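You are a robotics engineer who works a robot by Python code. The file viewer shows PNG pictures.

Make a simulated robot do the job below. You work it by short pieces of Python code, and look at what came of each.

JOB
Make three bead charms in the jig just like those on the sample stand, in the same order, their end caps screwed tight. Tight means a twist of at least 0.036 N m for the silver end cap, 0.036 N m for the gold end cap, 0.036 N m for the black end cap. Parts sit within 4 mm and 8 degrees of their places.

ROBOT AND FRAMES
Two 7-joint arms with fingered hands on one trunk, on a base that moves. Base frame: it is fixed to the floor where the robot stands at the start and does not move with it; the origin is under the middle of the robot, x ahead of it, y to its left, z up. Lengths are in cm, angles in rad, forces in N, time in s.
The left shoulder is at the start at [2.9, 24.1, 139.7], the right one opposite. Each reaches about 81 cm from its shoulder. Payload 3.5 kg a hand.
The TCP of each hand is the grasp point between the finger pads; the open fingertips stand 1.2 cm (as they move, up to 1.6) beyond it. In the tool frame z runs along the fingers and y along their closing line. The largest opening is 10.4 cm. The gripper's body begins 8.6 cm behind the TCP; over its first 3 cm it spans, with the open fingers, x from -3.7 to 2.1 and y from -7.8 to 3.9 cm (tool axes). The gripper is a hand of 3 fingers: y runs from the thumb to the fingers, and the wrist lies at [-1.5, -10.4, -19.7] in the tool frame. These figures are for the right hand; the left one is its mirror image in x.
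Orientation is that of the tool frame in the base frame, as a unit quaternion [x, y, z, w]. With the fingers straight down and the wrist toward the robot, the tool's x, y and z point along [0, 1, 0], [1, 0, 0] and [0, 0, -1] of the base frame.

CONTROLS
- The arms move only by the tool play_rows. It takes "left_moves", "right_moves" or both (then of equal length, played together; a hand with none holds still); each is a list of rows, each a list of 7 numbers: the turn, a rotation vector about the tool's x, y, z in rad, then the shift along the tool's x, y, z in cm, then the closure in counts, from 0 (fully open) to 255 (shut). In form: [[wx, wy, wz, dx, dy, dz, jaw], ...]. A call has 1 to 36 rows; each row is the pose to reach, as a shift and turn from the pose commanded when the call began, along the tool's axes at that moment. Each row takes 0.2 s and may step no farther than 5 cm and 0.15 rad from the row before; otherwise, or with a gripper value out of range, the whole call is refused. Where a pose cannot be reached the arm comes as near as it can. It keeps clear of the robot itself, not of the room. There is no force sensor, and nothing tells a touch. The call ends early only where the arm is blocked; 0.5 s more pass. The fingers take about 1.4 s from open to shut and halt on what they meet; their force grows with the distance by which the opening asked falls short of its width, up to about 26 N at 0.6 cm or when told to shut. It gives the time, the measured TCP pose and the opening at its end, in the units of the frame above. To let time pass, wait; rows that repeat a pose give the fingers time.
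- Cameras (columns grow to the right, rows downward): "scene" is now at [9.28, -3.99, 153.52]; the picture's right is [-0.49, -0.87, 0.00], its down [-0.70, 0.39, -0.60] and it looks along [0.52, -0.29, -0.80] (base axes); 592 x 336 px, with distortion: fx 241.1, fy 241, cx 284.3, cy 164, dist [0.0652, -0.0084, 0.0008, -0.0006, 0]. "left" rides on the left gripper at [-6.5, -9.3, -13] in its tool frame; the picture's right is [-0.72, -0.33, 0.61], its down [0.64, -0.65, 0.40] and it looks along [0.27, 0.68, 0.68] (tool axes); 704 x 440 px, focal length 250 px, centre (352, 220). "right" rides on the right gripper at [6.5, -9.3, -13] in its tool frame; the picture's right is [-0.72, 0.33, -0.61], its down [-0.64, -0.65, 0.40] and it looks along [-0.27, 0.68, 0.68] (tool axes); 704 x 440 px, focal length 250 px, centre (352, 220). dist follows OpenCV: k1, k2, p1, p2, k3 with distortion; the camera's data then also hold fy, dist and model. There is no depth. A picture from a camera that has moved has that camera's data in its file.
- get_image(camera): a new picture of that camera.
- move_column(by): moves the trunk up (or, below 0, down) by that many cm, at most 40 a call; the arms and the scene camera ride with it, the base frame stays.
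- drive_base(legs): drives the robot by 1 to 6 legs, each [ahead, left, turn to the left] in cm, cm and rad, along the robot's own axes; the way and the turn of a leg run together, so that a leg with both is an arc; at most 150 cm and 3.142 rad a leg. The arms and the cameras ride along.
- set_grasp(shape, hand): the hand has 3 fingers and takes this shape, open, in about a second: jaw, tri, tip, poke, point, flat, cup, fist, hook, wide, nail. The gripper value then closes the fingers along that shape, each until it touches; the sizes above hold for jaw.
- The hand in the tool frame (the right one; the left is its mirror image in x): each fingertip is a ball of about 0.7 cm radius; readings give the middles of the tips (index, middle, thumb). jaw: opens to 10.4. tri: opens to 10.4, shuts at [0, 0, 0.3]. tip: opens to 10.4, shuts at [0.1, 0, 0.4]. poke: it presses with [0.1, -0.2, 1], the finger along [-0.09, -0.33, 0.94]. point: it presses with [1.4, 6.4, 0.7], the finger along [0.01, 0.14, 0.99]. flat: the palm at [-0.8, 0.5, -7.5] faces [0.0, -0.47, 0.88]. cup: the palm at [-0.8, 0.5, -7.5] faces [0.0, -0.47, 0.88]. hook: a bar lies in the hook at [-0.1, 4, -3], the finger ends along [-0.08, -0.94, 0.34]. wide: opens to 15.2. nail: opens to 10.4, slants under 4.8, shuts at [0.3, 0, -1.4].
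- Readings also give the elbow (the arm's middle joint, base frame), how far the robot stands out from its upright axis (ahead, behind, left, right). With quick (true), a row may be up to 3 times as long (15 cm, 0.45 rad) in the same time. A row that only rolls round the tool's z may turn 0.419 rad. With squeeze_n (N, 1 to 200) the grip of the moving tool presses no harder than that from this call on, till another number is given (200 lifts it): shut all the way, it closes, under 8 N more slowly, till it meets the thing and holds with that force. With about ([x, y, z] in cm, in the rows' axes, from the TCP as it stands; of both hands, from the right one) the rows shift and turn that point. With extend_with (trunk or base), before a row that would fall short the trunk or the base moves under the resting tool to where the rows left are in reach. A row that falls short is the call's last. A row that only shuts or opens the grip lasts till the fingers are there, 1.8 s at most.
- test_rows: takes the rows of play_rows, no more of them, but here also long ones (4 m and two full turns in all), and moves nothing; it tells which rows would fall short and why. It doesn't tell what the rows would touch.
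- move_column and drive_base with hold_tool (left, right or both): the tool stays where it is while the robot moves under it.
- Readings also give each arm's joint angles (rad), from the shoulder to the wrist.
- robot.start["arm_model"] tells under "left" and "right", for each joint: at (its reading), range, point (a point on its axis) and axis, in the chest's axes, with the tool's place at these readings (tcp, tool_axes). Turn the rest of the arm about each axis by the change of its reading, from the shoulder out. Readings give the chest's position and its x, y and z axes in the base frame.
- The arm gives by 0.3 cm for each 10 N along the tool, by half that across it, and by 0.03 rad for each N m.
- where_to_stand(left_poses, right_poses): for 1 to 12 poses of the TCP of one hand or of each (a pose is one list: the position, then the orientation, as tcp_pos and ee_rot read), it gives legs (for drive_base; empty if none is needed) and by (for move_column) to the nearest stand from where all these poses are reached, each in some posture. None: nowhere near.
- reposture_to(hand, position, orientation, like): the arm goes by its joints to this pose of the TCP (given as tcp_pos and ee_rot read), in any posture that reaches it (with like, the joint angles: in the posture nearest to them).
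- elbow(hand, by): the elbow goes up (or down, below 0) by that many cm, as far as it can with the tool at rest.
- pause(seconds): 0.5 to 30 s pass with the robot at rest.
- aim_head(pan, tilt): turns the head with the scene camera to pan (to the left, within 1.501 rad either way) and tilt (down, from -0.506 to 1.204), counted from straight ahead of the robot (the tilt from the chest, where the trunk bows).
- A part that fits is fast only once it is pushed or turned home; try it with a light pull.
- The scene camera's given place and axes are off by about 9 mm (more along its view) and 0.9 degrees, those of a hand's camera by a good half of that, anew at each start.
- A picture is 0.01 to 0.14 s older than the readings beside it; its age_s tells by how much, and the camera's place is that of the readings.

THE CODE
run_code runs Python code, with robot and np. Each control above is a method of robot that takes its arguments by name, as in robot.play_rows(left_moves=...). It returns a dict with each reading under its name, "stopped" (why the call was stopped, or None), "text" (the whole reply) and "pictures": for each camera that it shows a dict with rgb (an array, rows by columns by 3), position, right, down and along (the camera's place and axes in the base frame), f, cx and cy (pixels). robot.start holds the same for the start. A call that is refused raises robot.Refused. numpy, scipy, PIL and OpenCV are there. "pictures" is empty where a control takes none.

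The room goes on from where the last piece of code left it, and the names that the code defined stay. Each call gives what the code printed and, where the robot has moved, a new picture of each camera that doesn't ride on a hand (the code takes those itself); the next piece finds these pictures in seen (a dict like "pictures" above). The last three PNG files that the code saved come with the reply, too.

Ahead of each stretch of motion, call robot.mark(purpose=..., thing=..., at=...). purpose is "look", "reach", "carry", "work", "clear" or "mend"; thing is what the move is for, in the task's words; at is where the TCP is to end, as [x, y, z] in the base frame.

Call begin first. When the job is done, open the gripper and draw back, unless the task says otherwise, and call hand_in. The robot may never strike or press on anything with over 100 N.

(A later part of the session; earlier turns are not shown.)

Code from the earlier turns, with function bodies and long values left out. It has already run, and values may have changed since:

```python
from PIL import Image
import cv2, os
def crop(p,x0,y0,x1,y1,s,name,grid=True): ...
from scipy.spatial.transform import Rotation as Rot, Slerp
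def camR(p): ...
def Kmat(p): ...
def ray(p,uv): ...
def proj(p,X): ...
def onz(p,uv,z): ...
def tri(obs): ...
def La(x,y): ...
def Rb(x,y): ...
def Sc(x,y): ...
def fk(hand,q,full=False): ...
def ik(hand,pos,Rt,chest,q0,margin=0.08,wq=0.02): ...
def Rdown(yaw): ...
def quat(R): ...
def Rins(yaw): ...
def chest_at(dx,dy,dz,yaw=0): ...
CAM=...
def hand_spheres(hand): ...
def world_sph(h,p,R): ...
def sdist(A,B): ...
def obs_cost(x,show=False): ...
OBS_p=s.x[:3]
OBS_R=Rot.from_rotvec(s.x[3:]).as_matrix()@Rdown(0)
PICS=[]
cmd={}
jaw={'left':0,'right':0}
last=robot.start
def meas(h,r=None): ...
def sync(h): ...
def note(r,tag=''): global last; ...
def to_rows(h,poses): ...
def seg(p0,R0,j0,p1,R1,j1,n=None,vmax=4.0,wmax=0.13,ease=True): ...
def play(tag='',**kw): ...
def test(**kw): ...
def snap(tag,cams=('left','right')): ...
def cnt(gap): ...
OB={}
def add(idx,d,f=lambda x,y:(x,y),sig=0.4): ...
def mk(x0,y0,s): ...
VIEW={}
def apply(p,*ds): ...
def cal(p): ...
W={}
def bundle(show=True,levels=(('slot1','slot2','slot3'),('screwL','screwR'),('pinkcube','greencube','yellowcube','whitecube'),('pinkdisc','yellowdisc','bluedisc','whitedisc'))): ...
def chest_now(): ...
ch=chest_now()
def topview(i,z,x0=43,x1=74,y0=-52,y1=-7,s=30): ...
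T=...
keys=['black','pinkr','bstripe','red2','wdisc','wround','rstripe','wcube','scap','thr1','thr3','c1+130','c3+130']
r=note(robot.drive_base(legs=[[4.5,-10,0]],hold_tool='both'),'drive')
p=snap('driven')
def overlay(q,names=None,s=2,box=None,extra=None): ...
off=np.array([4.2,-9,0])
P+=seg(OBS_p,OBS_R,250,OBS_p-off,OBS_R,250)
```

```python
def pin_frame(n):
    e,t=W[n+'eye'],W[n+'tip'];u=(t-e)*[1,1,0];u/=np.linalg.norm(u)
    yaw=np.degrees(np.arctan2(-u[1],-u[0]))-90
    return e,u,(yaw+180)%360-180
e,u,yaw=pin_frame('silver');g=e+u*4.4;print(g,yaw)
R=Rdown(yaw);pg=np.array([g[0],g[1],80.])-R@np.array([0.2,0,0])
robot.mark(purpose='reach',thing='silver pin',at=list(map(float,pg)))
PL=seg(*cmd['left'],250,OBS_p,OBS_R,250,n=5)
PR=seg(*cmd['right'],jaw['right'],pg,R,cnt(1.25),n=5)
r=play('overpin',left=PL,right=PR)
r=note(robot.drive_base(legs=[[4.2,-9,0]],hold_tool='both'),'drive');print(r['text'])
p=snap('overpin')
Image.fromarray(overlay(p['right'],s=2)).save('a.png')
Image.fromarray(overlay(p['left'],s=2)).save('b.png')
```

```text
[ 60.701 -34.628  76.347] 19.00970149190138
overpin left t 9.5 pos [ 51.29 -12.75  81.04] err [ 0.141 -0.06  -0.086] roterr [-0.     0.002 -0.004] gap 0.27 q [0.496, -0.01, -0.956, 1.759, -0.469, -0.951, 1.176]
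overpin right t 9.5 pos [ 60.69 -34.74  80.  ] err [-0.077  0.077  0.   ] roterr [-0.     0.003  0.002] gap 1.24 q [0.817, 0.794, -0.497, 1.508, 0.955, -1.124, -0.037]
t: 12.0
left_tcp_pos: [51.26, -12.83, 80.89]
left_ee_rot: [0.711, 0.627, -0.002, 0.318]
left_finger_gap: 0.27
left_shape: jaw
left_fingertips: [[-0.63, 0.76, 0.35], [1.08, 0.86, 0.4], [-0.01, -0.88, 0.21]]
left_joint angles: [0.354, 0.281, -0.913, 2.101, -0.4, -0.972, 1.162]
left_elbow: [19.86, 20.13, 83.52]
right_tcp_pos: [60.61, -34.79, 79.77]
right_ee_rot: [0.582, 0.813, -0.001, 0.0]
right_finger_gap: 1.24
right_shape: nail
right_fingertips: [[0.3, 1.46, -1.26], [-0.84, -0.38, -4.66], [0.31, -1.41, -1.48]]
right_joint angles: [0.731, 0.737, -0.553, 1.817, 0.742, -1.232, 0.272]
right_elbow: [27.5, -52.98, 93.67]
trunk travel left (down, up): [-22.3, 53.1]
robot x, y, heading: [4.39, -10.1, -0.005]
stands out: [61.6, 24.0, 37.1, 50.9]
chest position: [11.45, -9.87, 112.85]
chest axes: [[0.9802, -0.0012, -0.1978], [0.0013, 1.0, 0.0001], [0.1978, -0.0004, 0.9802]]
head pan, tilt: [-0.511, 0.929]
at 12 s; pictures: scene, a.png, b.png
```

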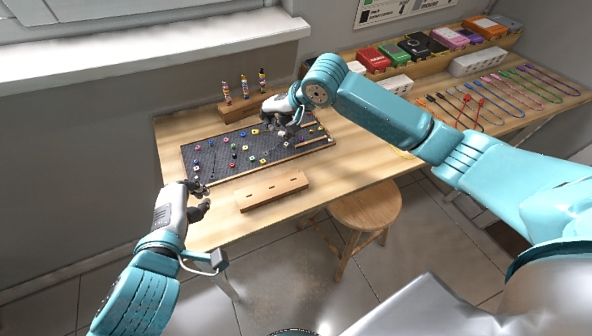

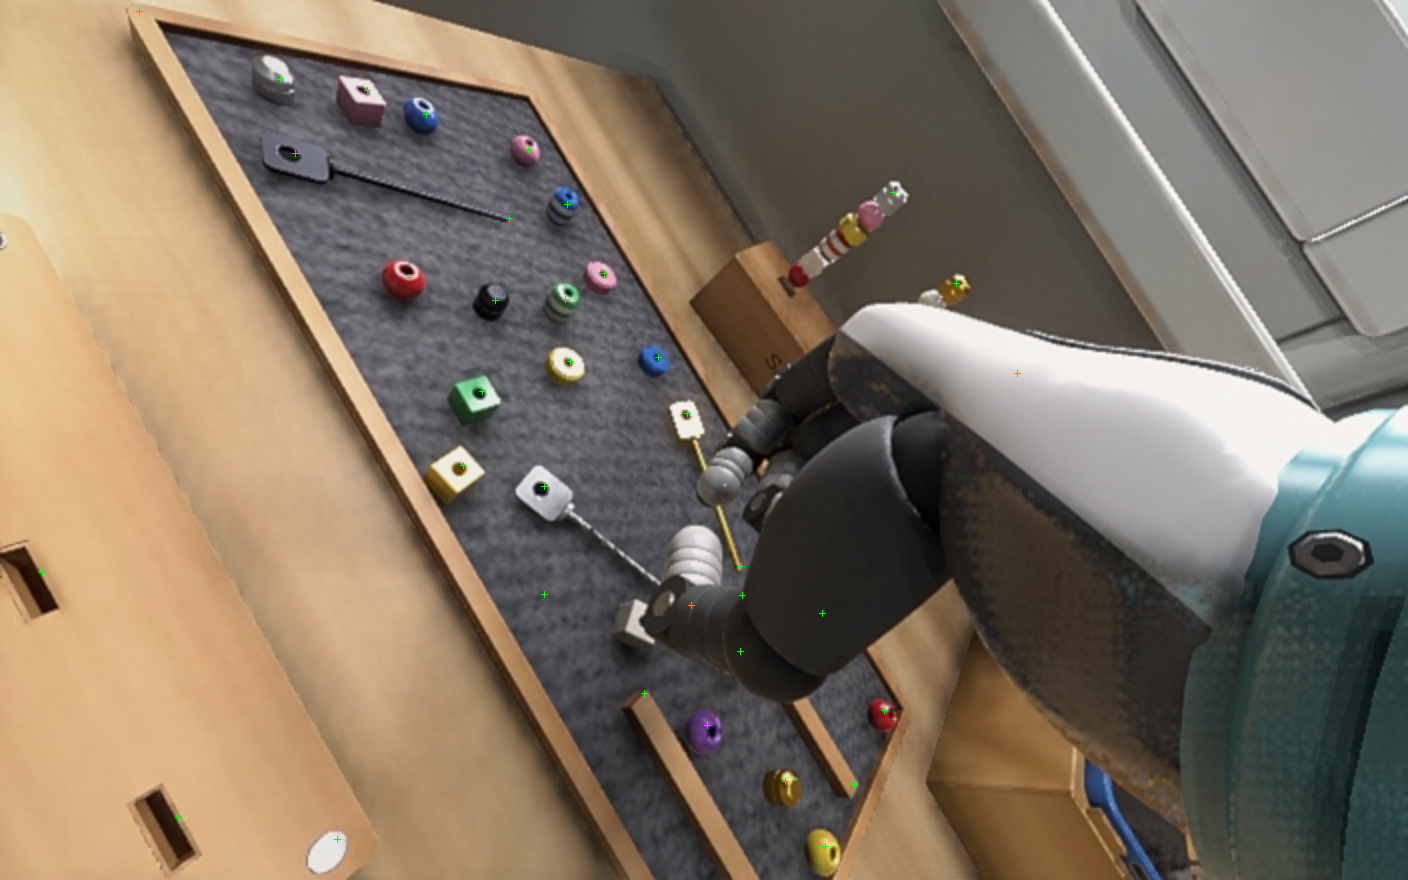

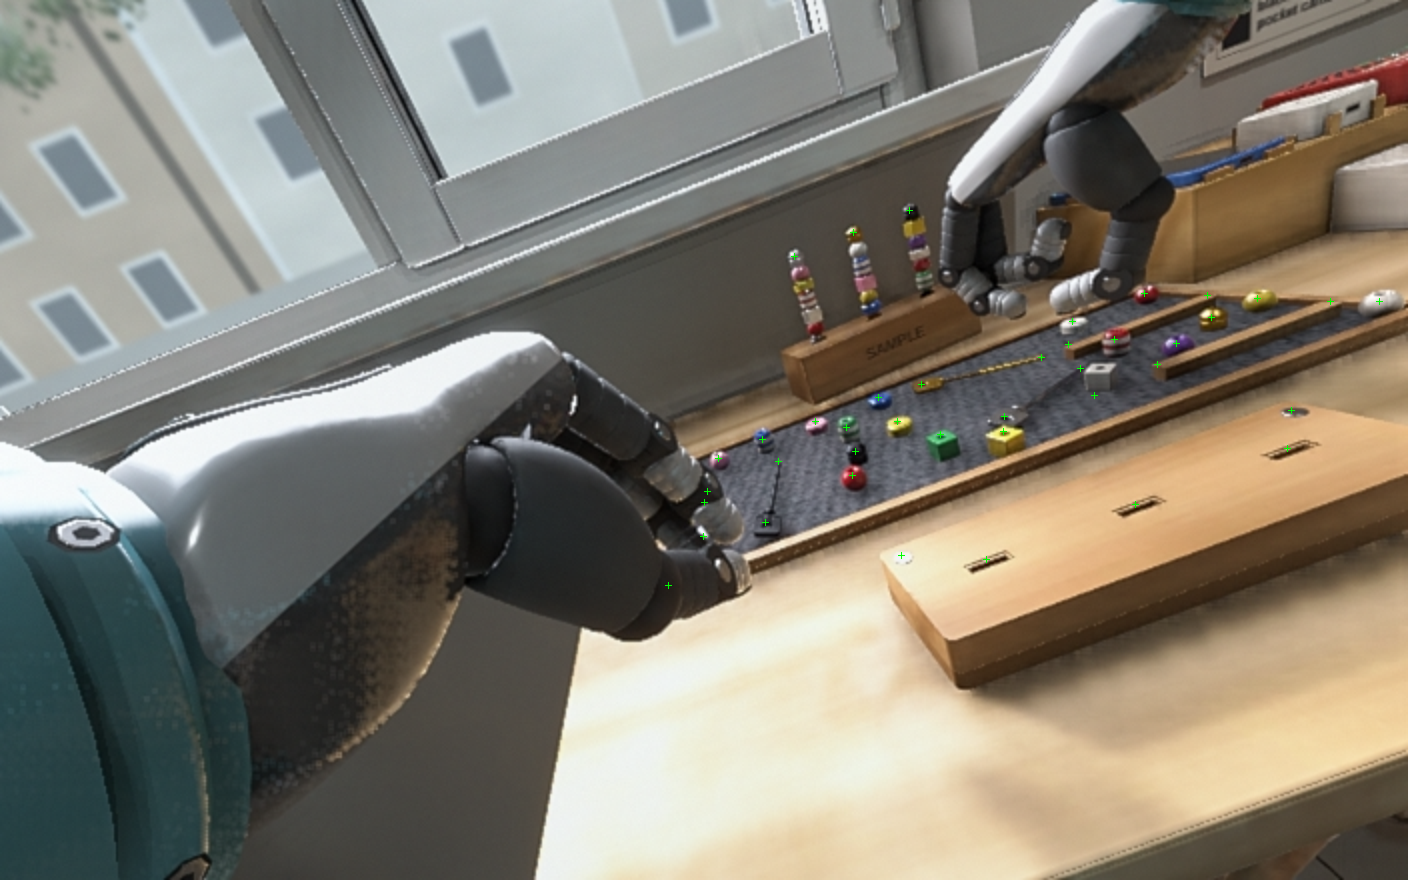

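```python
print([(q['idx'],q['cam'],q['tag']) for q in PICS[-4:]])
crop(p['right'],200,190,400,350,7,'a.png')
crop(p['left'],450,110,650,240,7,'b.png')
crop(p['right'],110,15,350,230,6,'c.png')
```

```text
[(8, 'left', 'driven'), (9, 'right', 'driven'), (10, 'left', 'overpin'), (11, 'right', 'overpin')]
at 12 s; pictures: a.png, b.png, c.png
```

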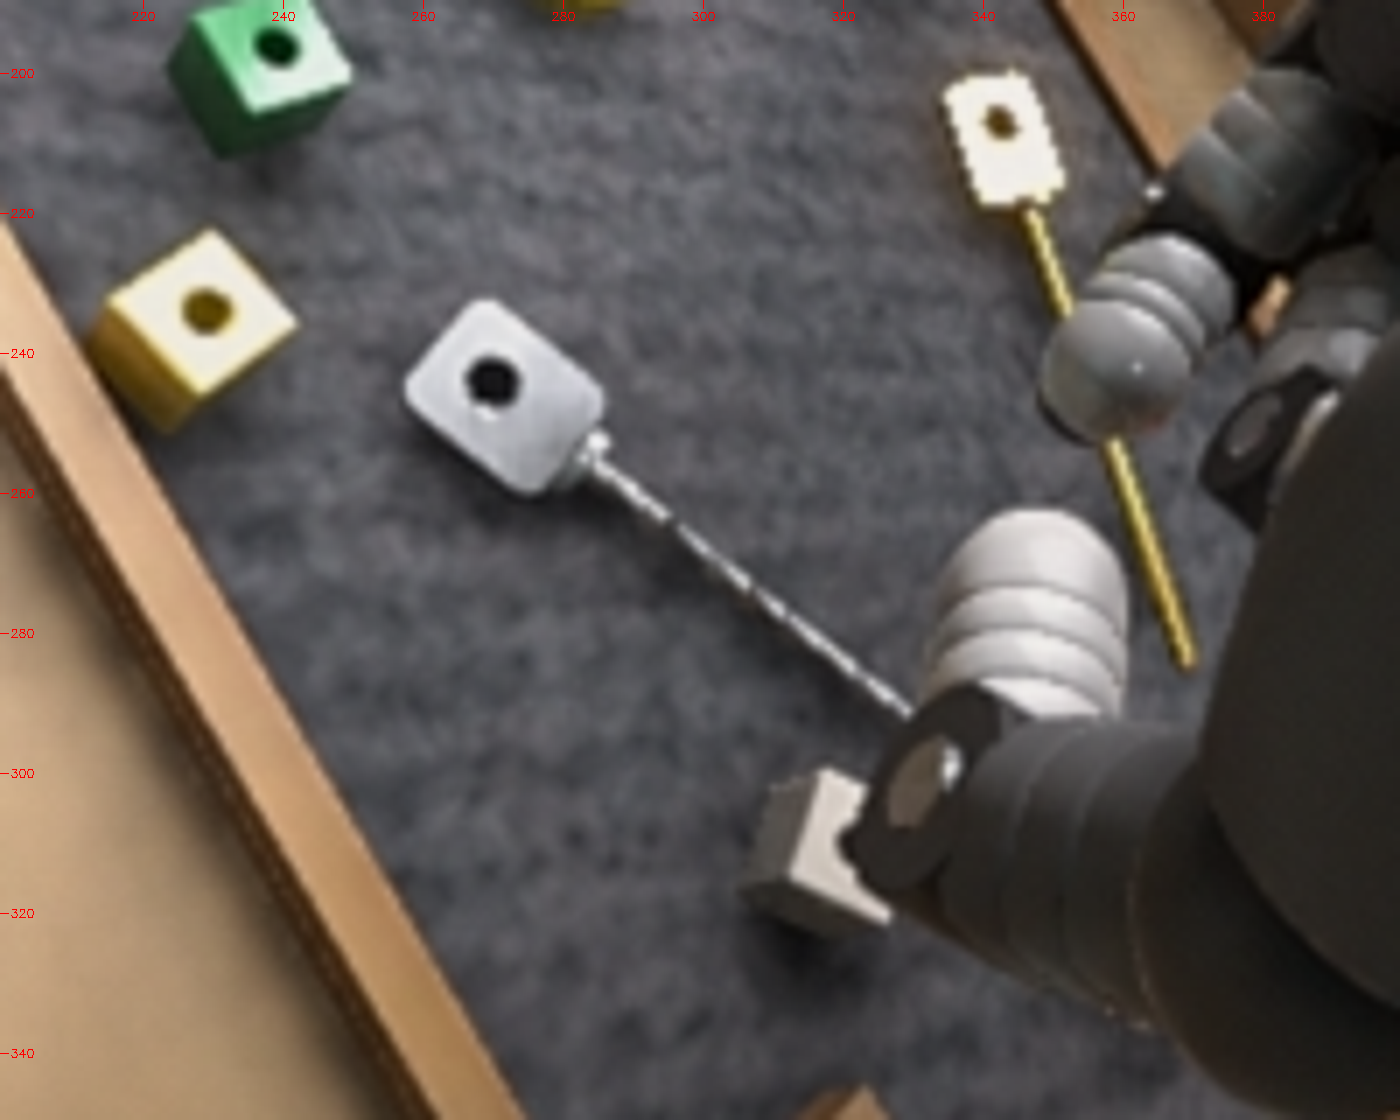

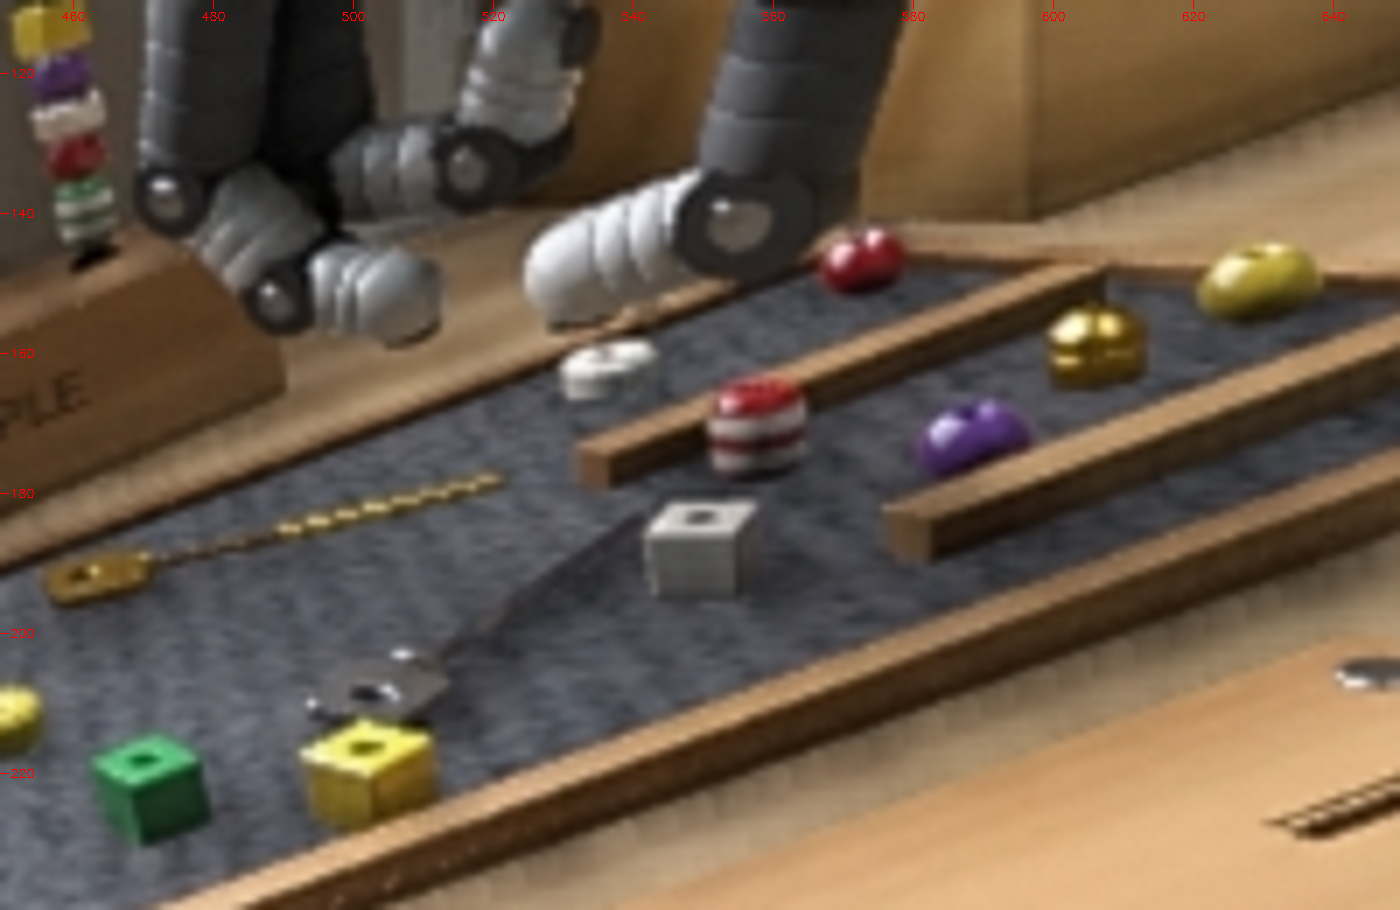

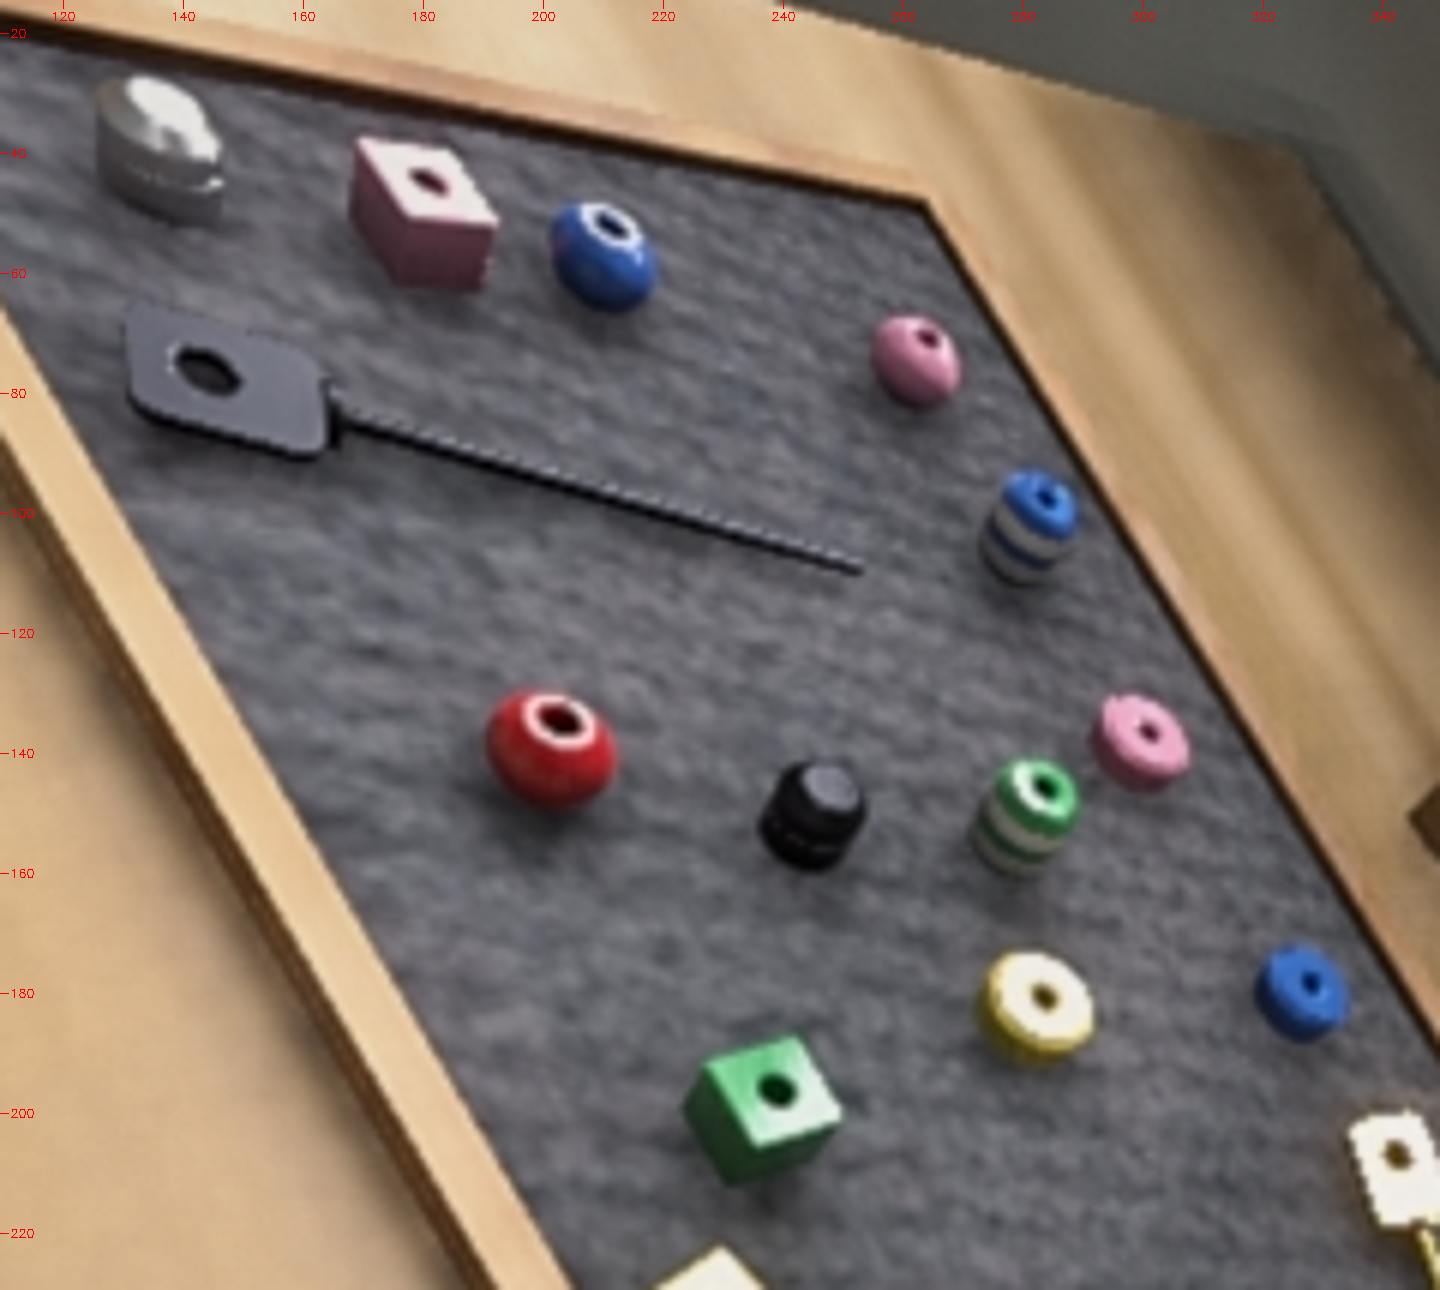

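```python
add(11,dict(greencube=(277,47),yellowcube=(208,311),silvereye=(494,381),goldeye=(1001,122),goldtip=(1189,668),whitecube2=(868,850)),mk(200,190,7),0.3)
add(11,dict(pinkcube=(428,181),blackeye=(207,370),blacktip=(862,570),pinkdisc=(1150,732),yellowdisc=(1045,997),bluedisc=(1311,983)),mk(110,15,6),0.3)
add(11,dict(silvercap=(160,148),blueround=(604,256),pinkround=(916,362),bluestripe=(1029,527),redround1=(551,749),blackcap=(814,814),greenstripe=(1026,817)),mk(110,15,6),0.5)
add(10,dict(greencube=(144,760),yellowcube=(365,747),silvereye=(368,692),goldeye=(85,574),goldtip=(502,479),silvertip=(642,515),whitecube2=(701,517),whitedisc=(608,352),d1a=(596,447),d2a=(918,508)),mk(450,110,7),0.4)
add(10,dict(redround2=(863,260),yellowround=(1259,282),goldcap=(1097,346),redstripe=(757,426)),mk(450,110,7),0.5)
crop(p['right'],0,255,200,440,7,'a.png')
crop(p['left'],430,190,680,350,6,'b.png')
crop(p['right'],300,330,470,440,8,'c.png')
```

```text
at 12 s; pictures: a.png, b.png, c.png
```

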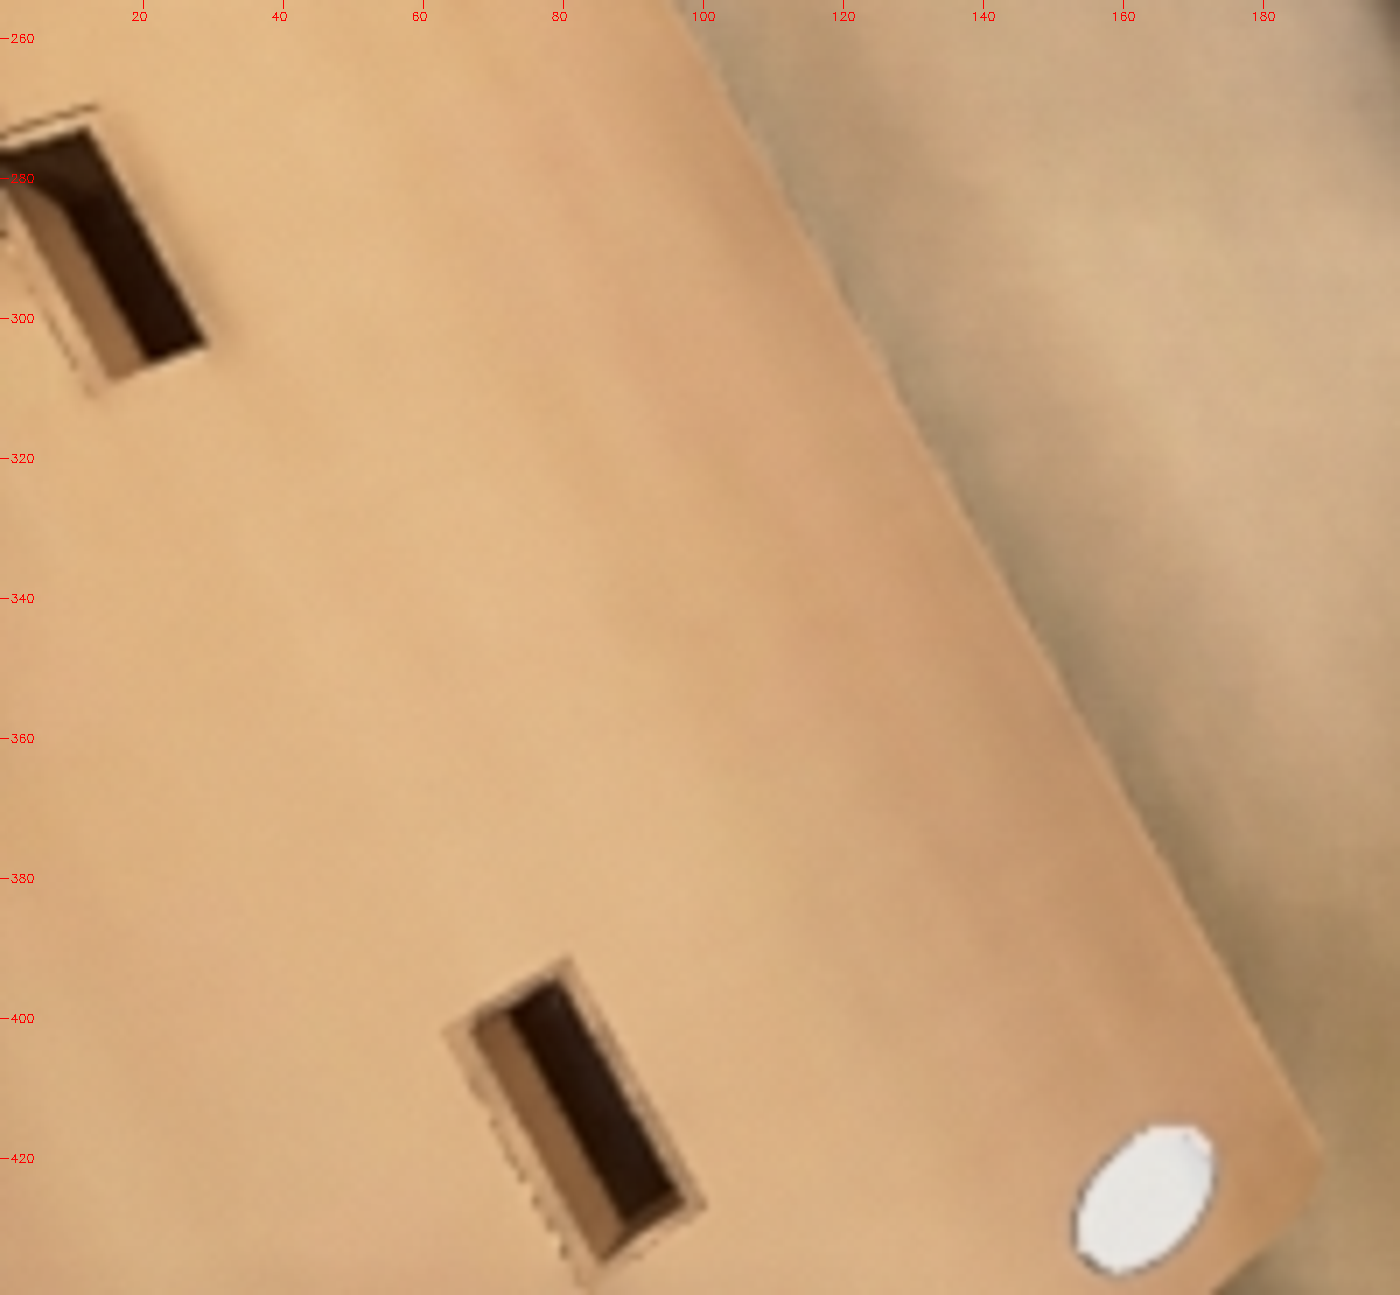

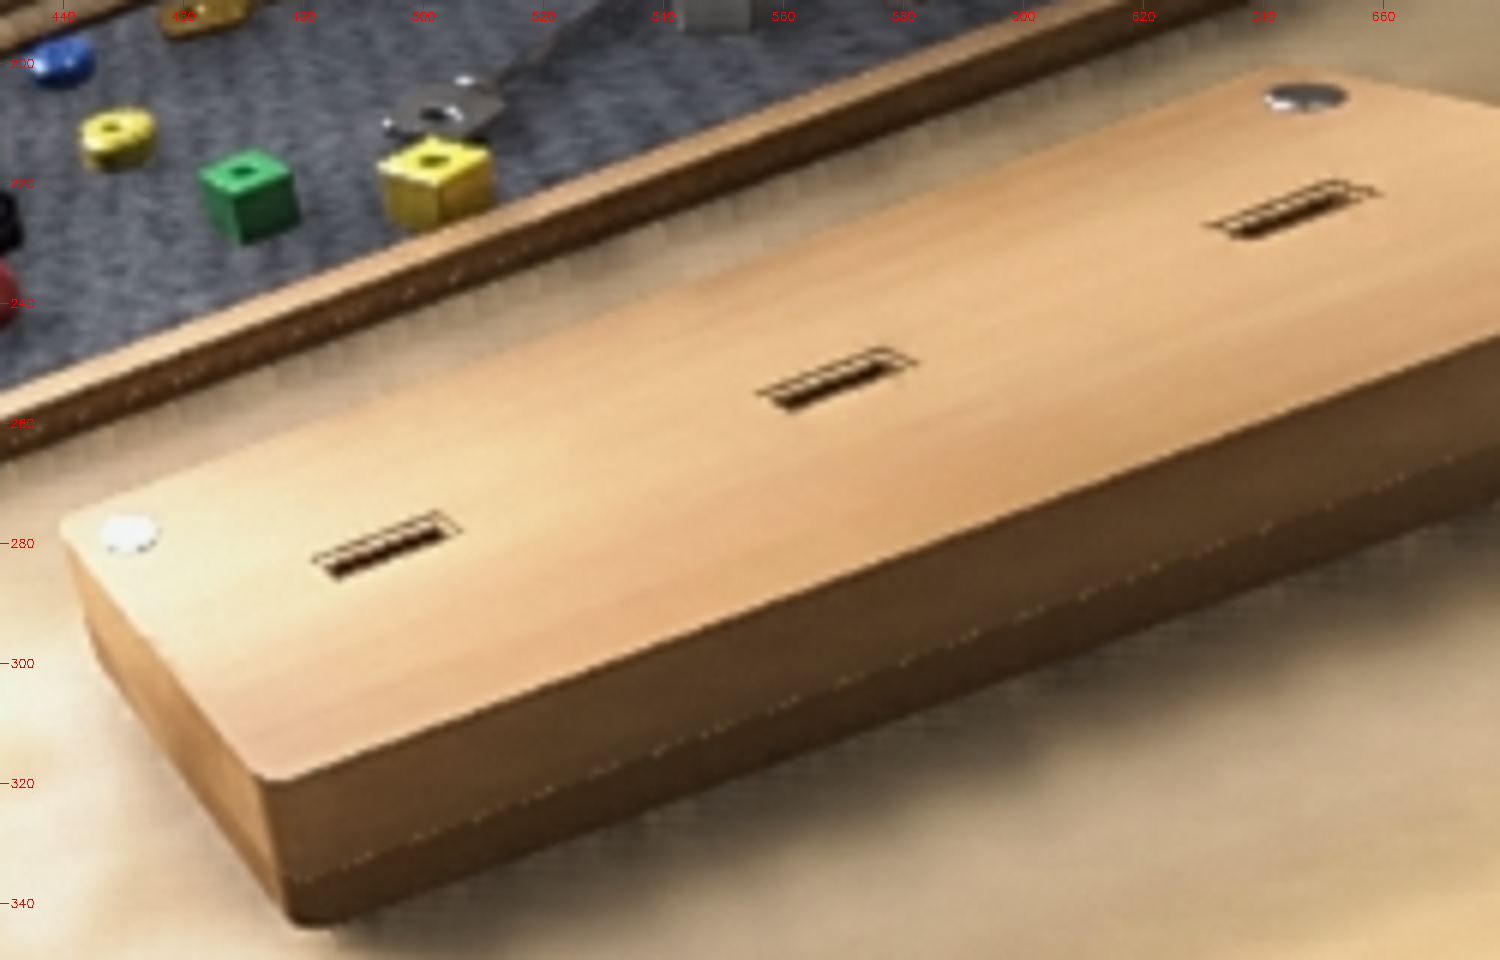

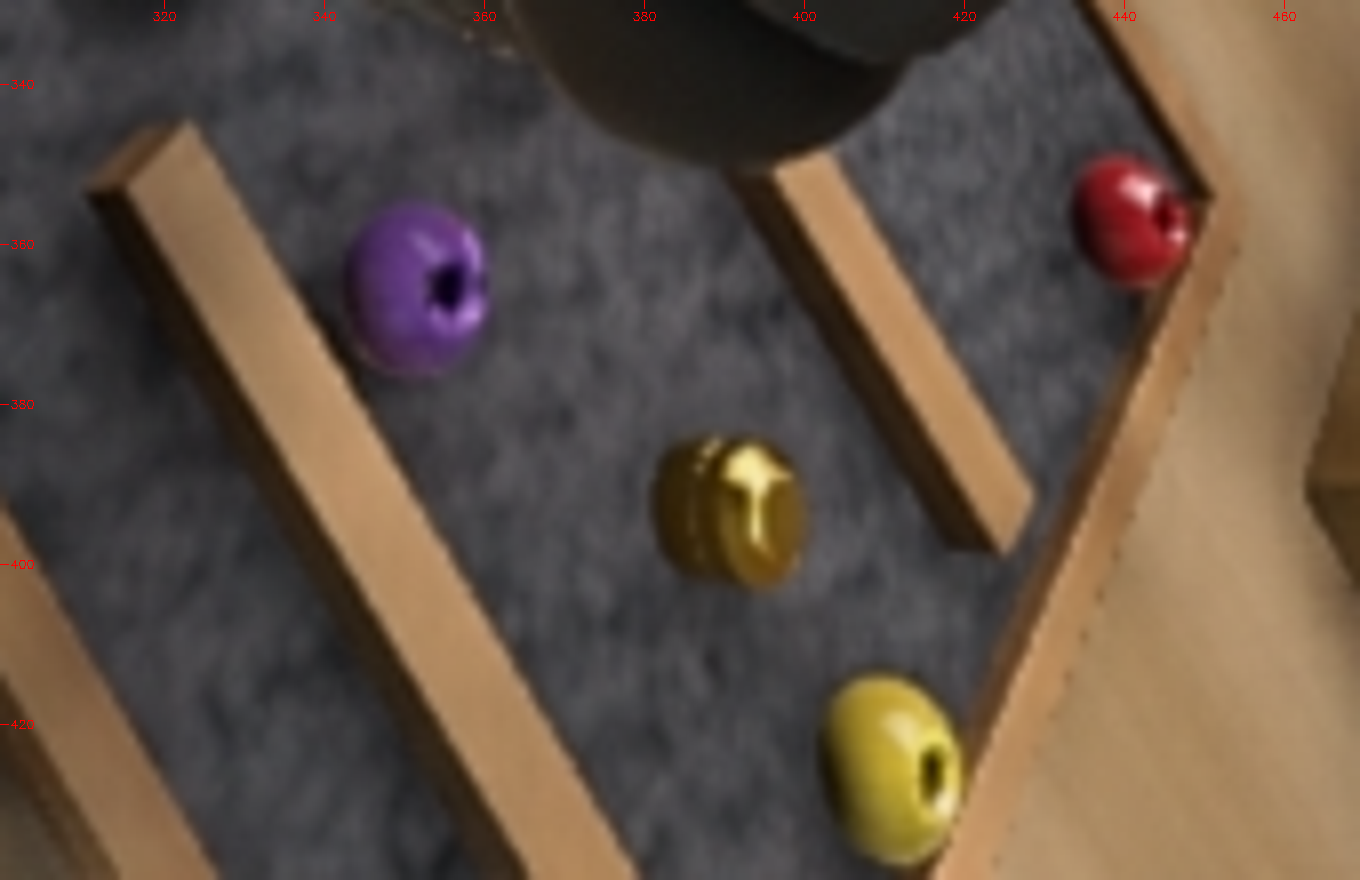

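```python
for k in ('slot1','slot2','slot3'):
    for i in (0,1,2,3,4,5): OB[k][i]=(OB[k][i][0],0.7)
add(11,dict(slot3=(577,1121),slot2=(95,253),screwR=(1144,1200)),mk(0,255,7),0.5)
add(10,dict(slot1=(387,546),slot2=(837,379),slot3=(1291,209.5),screwL=(129,532),screwR=(1305,97),yellowdisc=(113,127)),mk(430,190,6),0.3)
add(11,dict(d2a=(158,156),d1b=(1020,524),purpleround=(417,289),goldcap=(729,512),yellowround=(891,770),redround2=(1131,222)),mk(300,330,8),0.5)
for k in ('trFL','trFR'): OB.pop(k);W.pop(k)
OB['whitecube2'][11]=(OB['whitecube2'][11][0],1.5)
bundle(levels=(('slot1','slot2','slot3'),('screwL','screwR'),('pinkcube','greencube','yellowcube','whitecube','whitecube2'),('pinkdisc','yellowdisc','bluedisc','whitedisc'),('d1a','d1b','d2a','d2b')))
def toolpose(q):
    # tool pose implied by the calibrated right/left picture
    if isinstance(q,int): q=PICS[q]
    g=apply(q,VIEW.get(q['idx'],np.zeros(6)));R=camR(g)@CAM[q['cam']]['R'].T
    return g['position']-R@CAM[q['cam']]['p'],R
for q in PICS:
    if q['cam']!='scene':
        h=q['cam'];pm,Rm=meas(h,q['read']);print(q['idx'],h,Rm.T@(q['position']-pm),Rot.from_matrix(Rm.T@camR(q)@CAM[h]['R'].T).as_rotvec()*1000)
tp,tR=toolpose(11);fa=mk(200,190,7);fb=mk(450,110,7)
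for n,a,b in [('index ball',(1117,372),(398,296)),('thumb ball',(1030,602),(578,268)),('thumb disc',(920,782),(740,220))]:
    X,e=tri([(cal(11),fa(*a)),(cal(10),fb(*b))]);print(n,tR.T@(X-tp),e)
print(last['right_fingertips'])
```

```text
cost 140.43494758272257 414
left [-0.16  -0.408 -0.338] [-2.243 -4.755 -7.602] +- [0.212 0.168 0.184] [2.651 2.502 2.236]
right [0.254 0.057 0.066] [-6.317  2.728  6.269] +- [0.177 0.225 0.176] [2.418 2.467 2.603]
scene [ 0.339 -0.034  0.694] [-3.729  9.717 -2.662] +- [0.502 0.47  0.415] [5.319 5.762 5.099]
view 0 scene [ 0.006 -0.001  0.011] [-0.147  0.351 -0.106]
view 1 left [-0.018 -0.035  0.028] [ 0.064 -1.012 -1.738]
view 2 right [ 0.007  0.052 -0.048] [-0.859 -0.692 -0.063]
view 3 left [0.037 0.039 0.021] [-0.568  0.12   1.086]
view 4 right [0.015 0.026 0.017] [-0.46   0.391  0.221]
view 5 left [-0.018  0.004 -0.067] [ 0.624  1.142 -0.005]
view 6 right [-0.034 -0.024 -0.036] [0.389 0.178 0.023]
view 10 left [-0.008 -0.026 -0.002] [-0.364 -0.74  -0.163]
view 11 right [ 0.023 -0.051  0.074] [0.289 0.412 0.439]
slot1 [ 49.161 -21.327  77.381] [0.209 0.205 0.185] [(1, 0.2), (2, 0.1), (0, 0.5), (3, 0.1), (4, 0.3), (6, 0.3), (5, 0.7), (10, 0.1)]
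slot2 [ 48.629 -26.793  77.378] [0.21  0.206 0.185] [(1, 0.3), (2, 0.3), (0, 0.3), (3, 0.4), (4, 0.0), (6, 0.1), (5, 0.6), (11, 0.3), (10, 0.0)]
slot3 [ 48.095 -32.243  77.386] [0.214 0.209 0.185] [(1, 0.2), (2, 0.1), (0, 0.2), (3, 0.2), (4, 0.5), (6, 0.3), (5, 0.5), (11, 0.2), (10, 0.2)]
screwL [ 51.069 -19.204  77.411] [0.209 0.206 0.186] [(1, 0.7), (2, 0.4), (0, 0.2), (3, 0.3), (4, 0.0), (6, 0.1), (5, 0.4), (10, 0.2)]
screwR [ 49.547 -34.68   77.419] [0.217 0.212 0.186] [(1, 0.2), (2, 0.2), (0, 0.1), (3, 0.1), (4, 0.3), (5, 0.2), (11, 0.1), (10, 0.1)]
pinkcube [ 62.763 -13.363  76.894] [0.217 0.224 0.191] [(1, 0.2), (2, 0.3), (0, 0.1), (3, 0.2), (4, 0.2), (6, 0.2), (11, 0.0)]
greencube [ 59.06  -26.5    76.898] [0.218 0.216 0.19 ] [(1, 0.2), (2, 0.2), (0, 0.2), (3, 0.1), (4, 0.1), (6, 0.2), (5, 0.9), (11, 0.1), (10, 0.3)]
yellowcube [ 56.914 -28.562  76.894] [0.217 0.214 0.19 ] [(1, 0.1), (2, 0.2), (0, 0.1), (3, 0.1), (4, 0.2), (6, 0.1), (5, 0.6), (11, 0.1), (10, 0.2)]
whitecube [ 56.538 -33.524  76.894] [0.224 0.219 0.191] [(1, 0.2), (2, 0.2), (0, 0.1), (3, 0.1), (4, 0.1), (5, 0.1)]
pinkdisc [ 68.622 -23.086  76.482] [0.229 0.228 0.197] [(1, 0.1), (2, 0.3), (0, 0.3), (3, 0.2), (4, 0.1), (6, 0.3), (11, 0.2)]
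yellowdisc [ 63.517 -26.54   76.479] [0.223 0.221 0.196] [(1, 0.2), (2, 0.3), (0, 0.0), (3, 0.2), (4, 0.2), (6, 0.1), (5, 0.6), (11, 0.2), (10, 0.2)]
bluedisc [ 68.274 -28.025  76.482] [0.232 0.228 0.197] [(1, 0.2), (2, 0.3), (0, 0.3), (3, 0.4), (4, 0.2), (6, 0.2), (5, 0.6), (11, 0.3)]
whitedisc [ 67.163 -43.06   76.489] [0.252 0.245 0.197] [(1, 0.2), (2, 0.2), (0, 0.1), (3, 0.1), (10, 0.7)]
blackeye [ 58.922 -15.836  76.328] [0.213 0.218 0.196] [(1, 0.5), (2, 0.1), (0, 0.1), (3, 0.3), (4, 0.3), (6, 0.0), (11, 0.0)]
silvereye [ 59.144 -30.469  76.333] [0.223 0.217 0.196] [(1, 0.3), (2, 0.5), (3, 0.3), (4, 0.1), (6, 0.2), (11, 0.2), (10, 0.2)]
goldeye [ 67.727 -31.169  76.371] [0.239 0.228 0.206] [(1, 0.4), (2, 0.3), (0, 0.7), (3, 0.2), (4, 0.2), (11, 0.2), (10, 0.5)]
blacktip [ 66.008 -19.069  75.906] [0.225 0.225 0.2  ] [(1, 0.3), (2, 0.1), (0, 0.3), (3, 0.3), (4, 0.2), (6, 0.1), (5, 0.3), (11, 0.1)]
silvertip [ 61.568 -37.913  75.886] [0.24  0.231 0.206] [(1, 0.4), (2, 0.6), (3, 0.8), (4, 0.4), (5, 1.6), (10, 0.6)]
goldtip [ 65.156 -38.541  75.829] [0.24  0.232 0.206] [(1, 0.5), (2, 0.3), (3, 0.3), (4, 0.5), (5, 0.5), (11, 0.2), (10, 0.3)]
redround1 [ 59.619 -21.368  76.411] [0.22  0.218 0.2  ] [(1, 0.5), (2, 0.5), (3, 0.2), (4, 0.3), (6, 0.0), (5, 0.2), (11, 0.4)]
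redround2 [ 66.666 -48.62   76.488] [0.273 0.269 0.224] [(1, 0.5), (2, 0.3), (3, 0.2), (5, 0.1), (10, 0.1), (11, 0.2)]
blueround [ 65.022 -13.869  76.401] [0.228 0.232 0.209] [(1, 0.4), (2, 0.3), (3, 0.4), (4, 0.1), (6, 0.0), (11, 0.3)]
pinkround [ 69.388 -15.647  76.395] [0.239 0.234 0.209] [(1, 0.6), (2, 0.2), (3, 0.3), (4, 0.1), (6, 0.1), (5, 0.2), (11, 0.4)]
purpleround [ 58.586 -41.062  76.545] [0.253 0.246 0.256] [(1, 0.1), (2, 0.3), (3, 0.1), (4, 0.3), (11, 0.1)]
yellowround [ 59.682 -48.077  76.421] [0.246 0.247 0.208] [(1, 0.6), (2, 0.3), (3, 0.4), (4, 0.1), (5, 0.2), (10, 0.2), (11, 0.3)]
whiteround [ 54.709 -48.006  76.524] [0.264 0.265 0.258] [(1, 0.4), (2, 0.3), (3, 0.2), (4, 0.2)]
bluestripe [ 69.098 -19.117  76.583] [0.242 0.232 0.21 ] [(1, 0.7), (2, 0.6), (3, 0.2), (4, 0.1), (6, 0.1), (5, 0.1), (11, 0.4)]
greenstripe [ 65.186 -23.944  76.6  ] [0.244 0.227 0.222] [(1, 0.6), (2, 0.7), (3, 0.3), (4, 0.1), (6, 0.1), (11, 0.3)]
redstripe [ 61.676 -40.462  76.626] [0.248 0.241 0.209] [(1, 0.3), (2, 0.8), (3, 0.1), (4, 0.3), (5, 0.2), (10, 0.2)]
silvercap [ 60.192 -12.53   76.275] [0.218 0.226 0.202] [(1, 1.1), (2, 0.6), (3, 0.2), (4, 0.4), (6, 0.2), (11, 0.1)]
blackcap [ 62.281 -22.957  76.295] [0.232 0.223 0.216] [(1, 0.3), (2, 0.1), (3, 0.1), (4, 0.3), (6, 0.1), (11, 0.1)]
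goldcap [ 59.951 -45.232  76.367] [0.244 0.242 0.208] [(1, 0.3), (2, 0.4), (3, 0.2), (4, 0.5), (5, 0.3), (10, 0.3), (11, 0.4)]
d1a [ 63.533 -39.08   76.575] [0.25  0.242 0.198] [(1, 0.5), (2, 0.4), (3, 0.5), (4, 0.6), (10, 0.4)]
d1b [ 62.511 -48.391  76.579] [0.253 0.249 0.198] [(1, 0.8), (2, 0.5), (3, 0.3), (4, 0.5), (11, 0.2)]
d2a [ 57.341 -38.367  76.58 ] [0.229 0.224 0.197] [(1, 0.2), (2, 0.7), (3, 0.6), (4, 0.6), (10, 0.6), (11, 0.7)]
d2b [ 56.321 -47.747  76.578] [0.252 0.243 0.198] [(1, 0.1), (2, 0.5), (3, 0.3), (4, 0.6)]
s1top [ 77.38  -28.206  87.066] [0.337 0.254 0.222] [(1, 0.4), (2, 0.5), (5, 0.2), (3, 0.4)]
s2top [ 77.546 -33.66   87.062] [0.34  0.263 0.223] [(1, 0.3), (2, 0.1), (5, 0.2), (3, 0.3)]
s3top [ 77.796 -39.113  87.017] [0.349 0.278 0.228] [(1, 0.4), (2, 0.5), (5, 0.2), (3, 0.2)]
whitecube2 [ 59.116 -36.581  76.89 ] [0.241 0.237 0.191] [(11, 1.0), (10, 0.2)]
1 left [ -6.523  -9.4   -13.059] [-2.009 -1.002 -0.55 ]
2 right [  6.596  -9.091 -13.15 ] [-3.543  1.181  2.417]
3 left [ -6.677  -9.282 -13.19 ] [-3.004 -0.655 -3.006]
4 right [  6.739  -9.339 -13.017] [-4.074 -0.907 -0.891]
5 left [ -6.453  -9.235 -13.026] [-2.474 -0.677  0.   ]
6 right [  6.56   -9.348 -13.101] [-5.3    1.816  2.827]
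8 left [ -6.528  -9.226 -13.147] [-1.304 -2.159 -2.358]
9 right [  6.551  -9.339 -13.113] [-4.659  2.693  2.993]
10 left [ -6.608  -9.458 -13.187] [-4.188 -3.058 -2.192]
11 right [  6.573  -9.536 -13.242] [-5.035  0.328 -2.527]
index ball [ 0.377  1.301 -1.357] [array([ 0.1, -0.2]), array([0.1, 0. ])]
thumb ball [ 0.398 -1.436 -1.56 ] [array([ 0.3, -1. ]), array([0.7, 0.1])]
thumb disc [ 0.995 -3.72  -2.232] [array([ 0.1, -0.2]), array([0.1, 0. ])]
[[0.3, 1.46, -1.26], [-0.84, -0.38, -4.66], [0.31, -1.41, -1.48]]
at 12 s; pictures: none, as the robot has not moved
```

```python
def update_cam_nominal():
    for h in CAM:
        ps=[];rs=[]
        for q in PICS:
            if q['cam']==h:
                pm,Rm=meas(h,q['read']);ps.append(Rm.T@(q['position']-pm));rs.append(Rm.T@Rot.from_matrix(camR(q)).as_matrix())
        CAM[h]['p']=np.mean(ps,0);CAM[h]['R']=Rot.from_matrix(np.array(rs)).mean().as_matrix()
        print(h,CAM[h]['p'],np.std(ps,0))
update_cam_nominal()
tp,tR=toolpose(11);print('cam tcp',tp,'cmd',cmd['right'][0],'read',meas('right')[0])
B=[tR.T@(tri([(cal(11),fa(*a)),(cal(10),fb(*b))])[0]-tp) for a,b in [((1117,372),(398,296)),((1030,602),(578,268))]];print(B)
MAT=75.76
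e,u,yaw=pin_frame('silver');print(yaw)
# rod direction from the close picture
print('rod pts',onz(cal(11),fa(600,463),76.15),onz(cal(11),fa(905,712),75.98),e+u*1.6,e+u*6)
g=e+u*3.55;R=Rdown(yaw);mid=np.array([0.3,0,-1.42])
pg=np.array([g[0],g[1],MAT+1.05])-R@mid
P=seg(*cmd['right'],jaw['right'],pg+[0,0,2.0],R,jaw['right'],n=2)+seg(pg+[0,0,2.0],R,jaw['right'],pg,R,jaw['right'],n=3)
robot.mark(purpose='reach',thing='silver pin',at=list(map(float,pg)))
r=play('down',right=P);print(r['right_fingertips'])
p=snap('pin_down')
crop(p['right'],270,190,410,330,9,'a.png')
crop(p['left'],460,140,600,240,9,'b.png')
```

```text
left [ -6.558  -9.32  -13.122] [0.077 0.093 0.067]
right [  6.604  -9.331 -13.125] [0.069 0.141 0.073]
cam tcp [ 60.54  -34.826  79.887] cmd [ 60.767 -34.817  80.   ] read [ 60.61 -34.79  79.77]
[array([ 0.483,  1.317, -1.524]), array([ 0.506, -1.421, -1.713])]
18.037372992079383
rod pts [ 59.694 -31.796  76.15 ] [ 61.072 -36.155  75.98 ] [ 59.639 -31.991  76.333] [ 61.002 -36.175  76.333]
down right t 13.5 pos [ 60.2  -34.29  75.28] err [-0.136 -0.16  -0.11 ] roterr [0.    0.    0.002] gap 1.24 q [0.658, 0.7, -0.583, 1.763, 0.66, -1.131, 0.281]
[[0.3, 1.46, -1.26], [-0.84, -0.38, -4.66], [0.31, -1.41, -1.48]]
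at 14 s; pictures: scene, a.png, b.png
```

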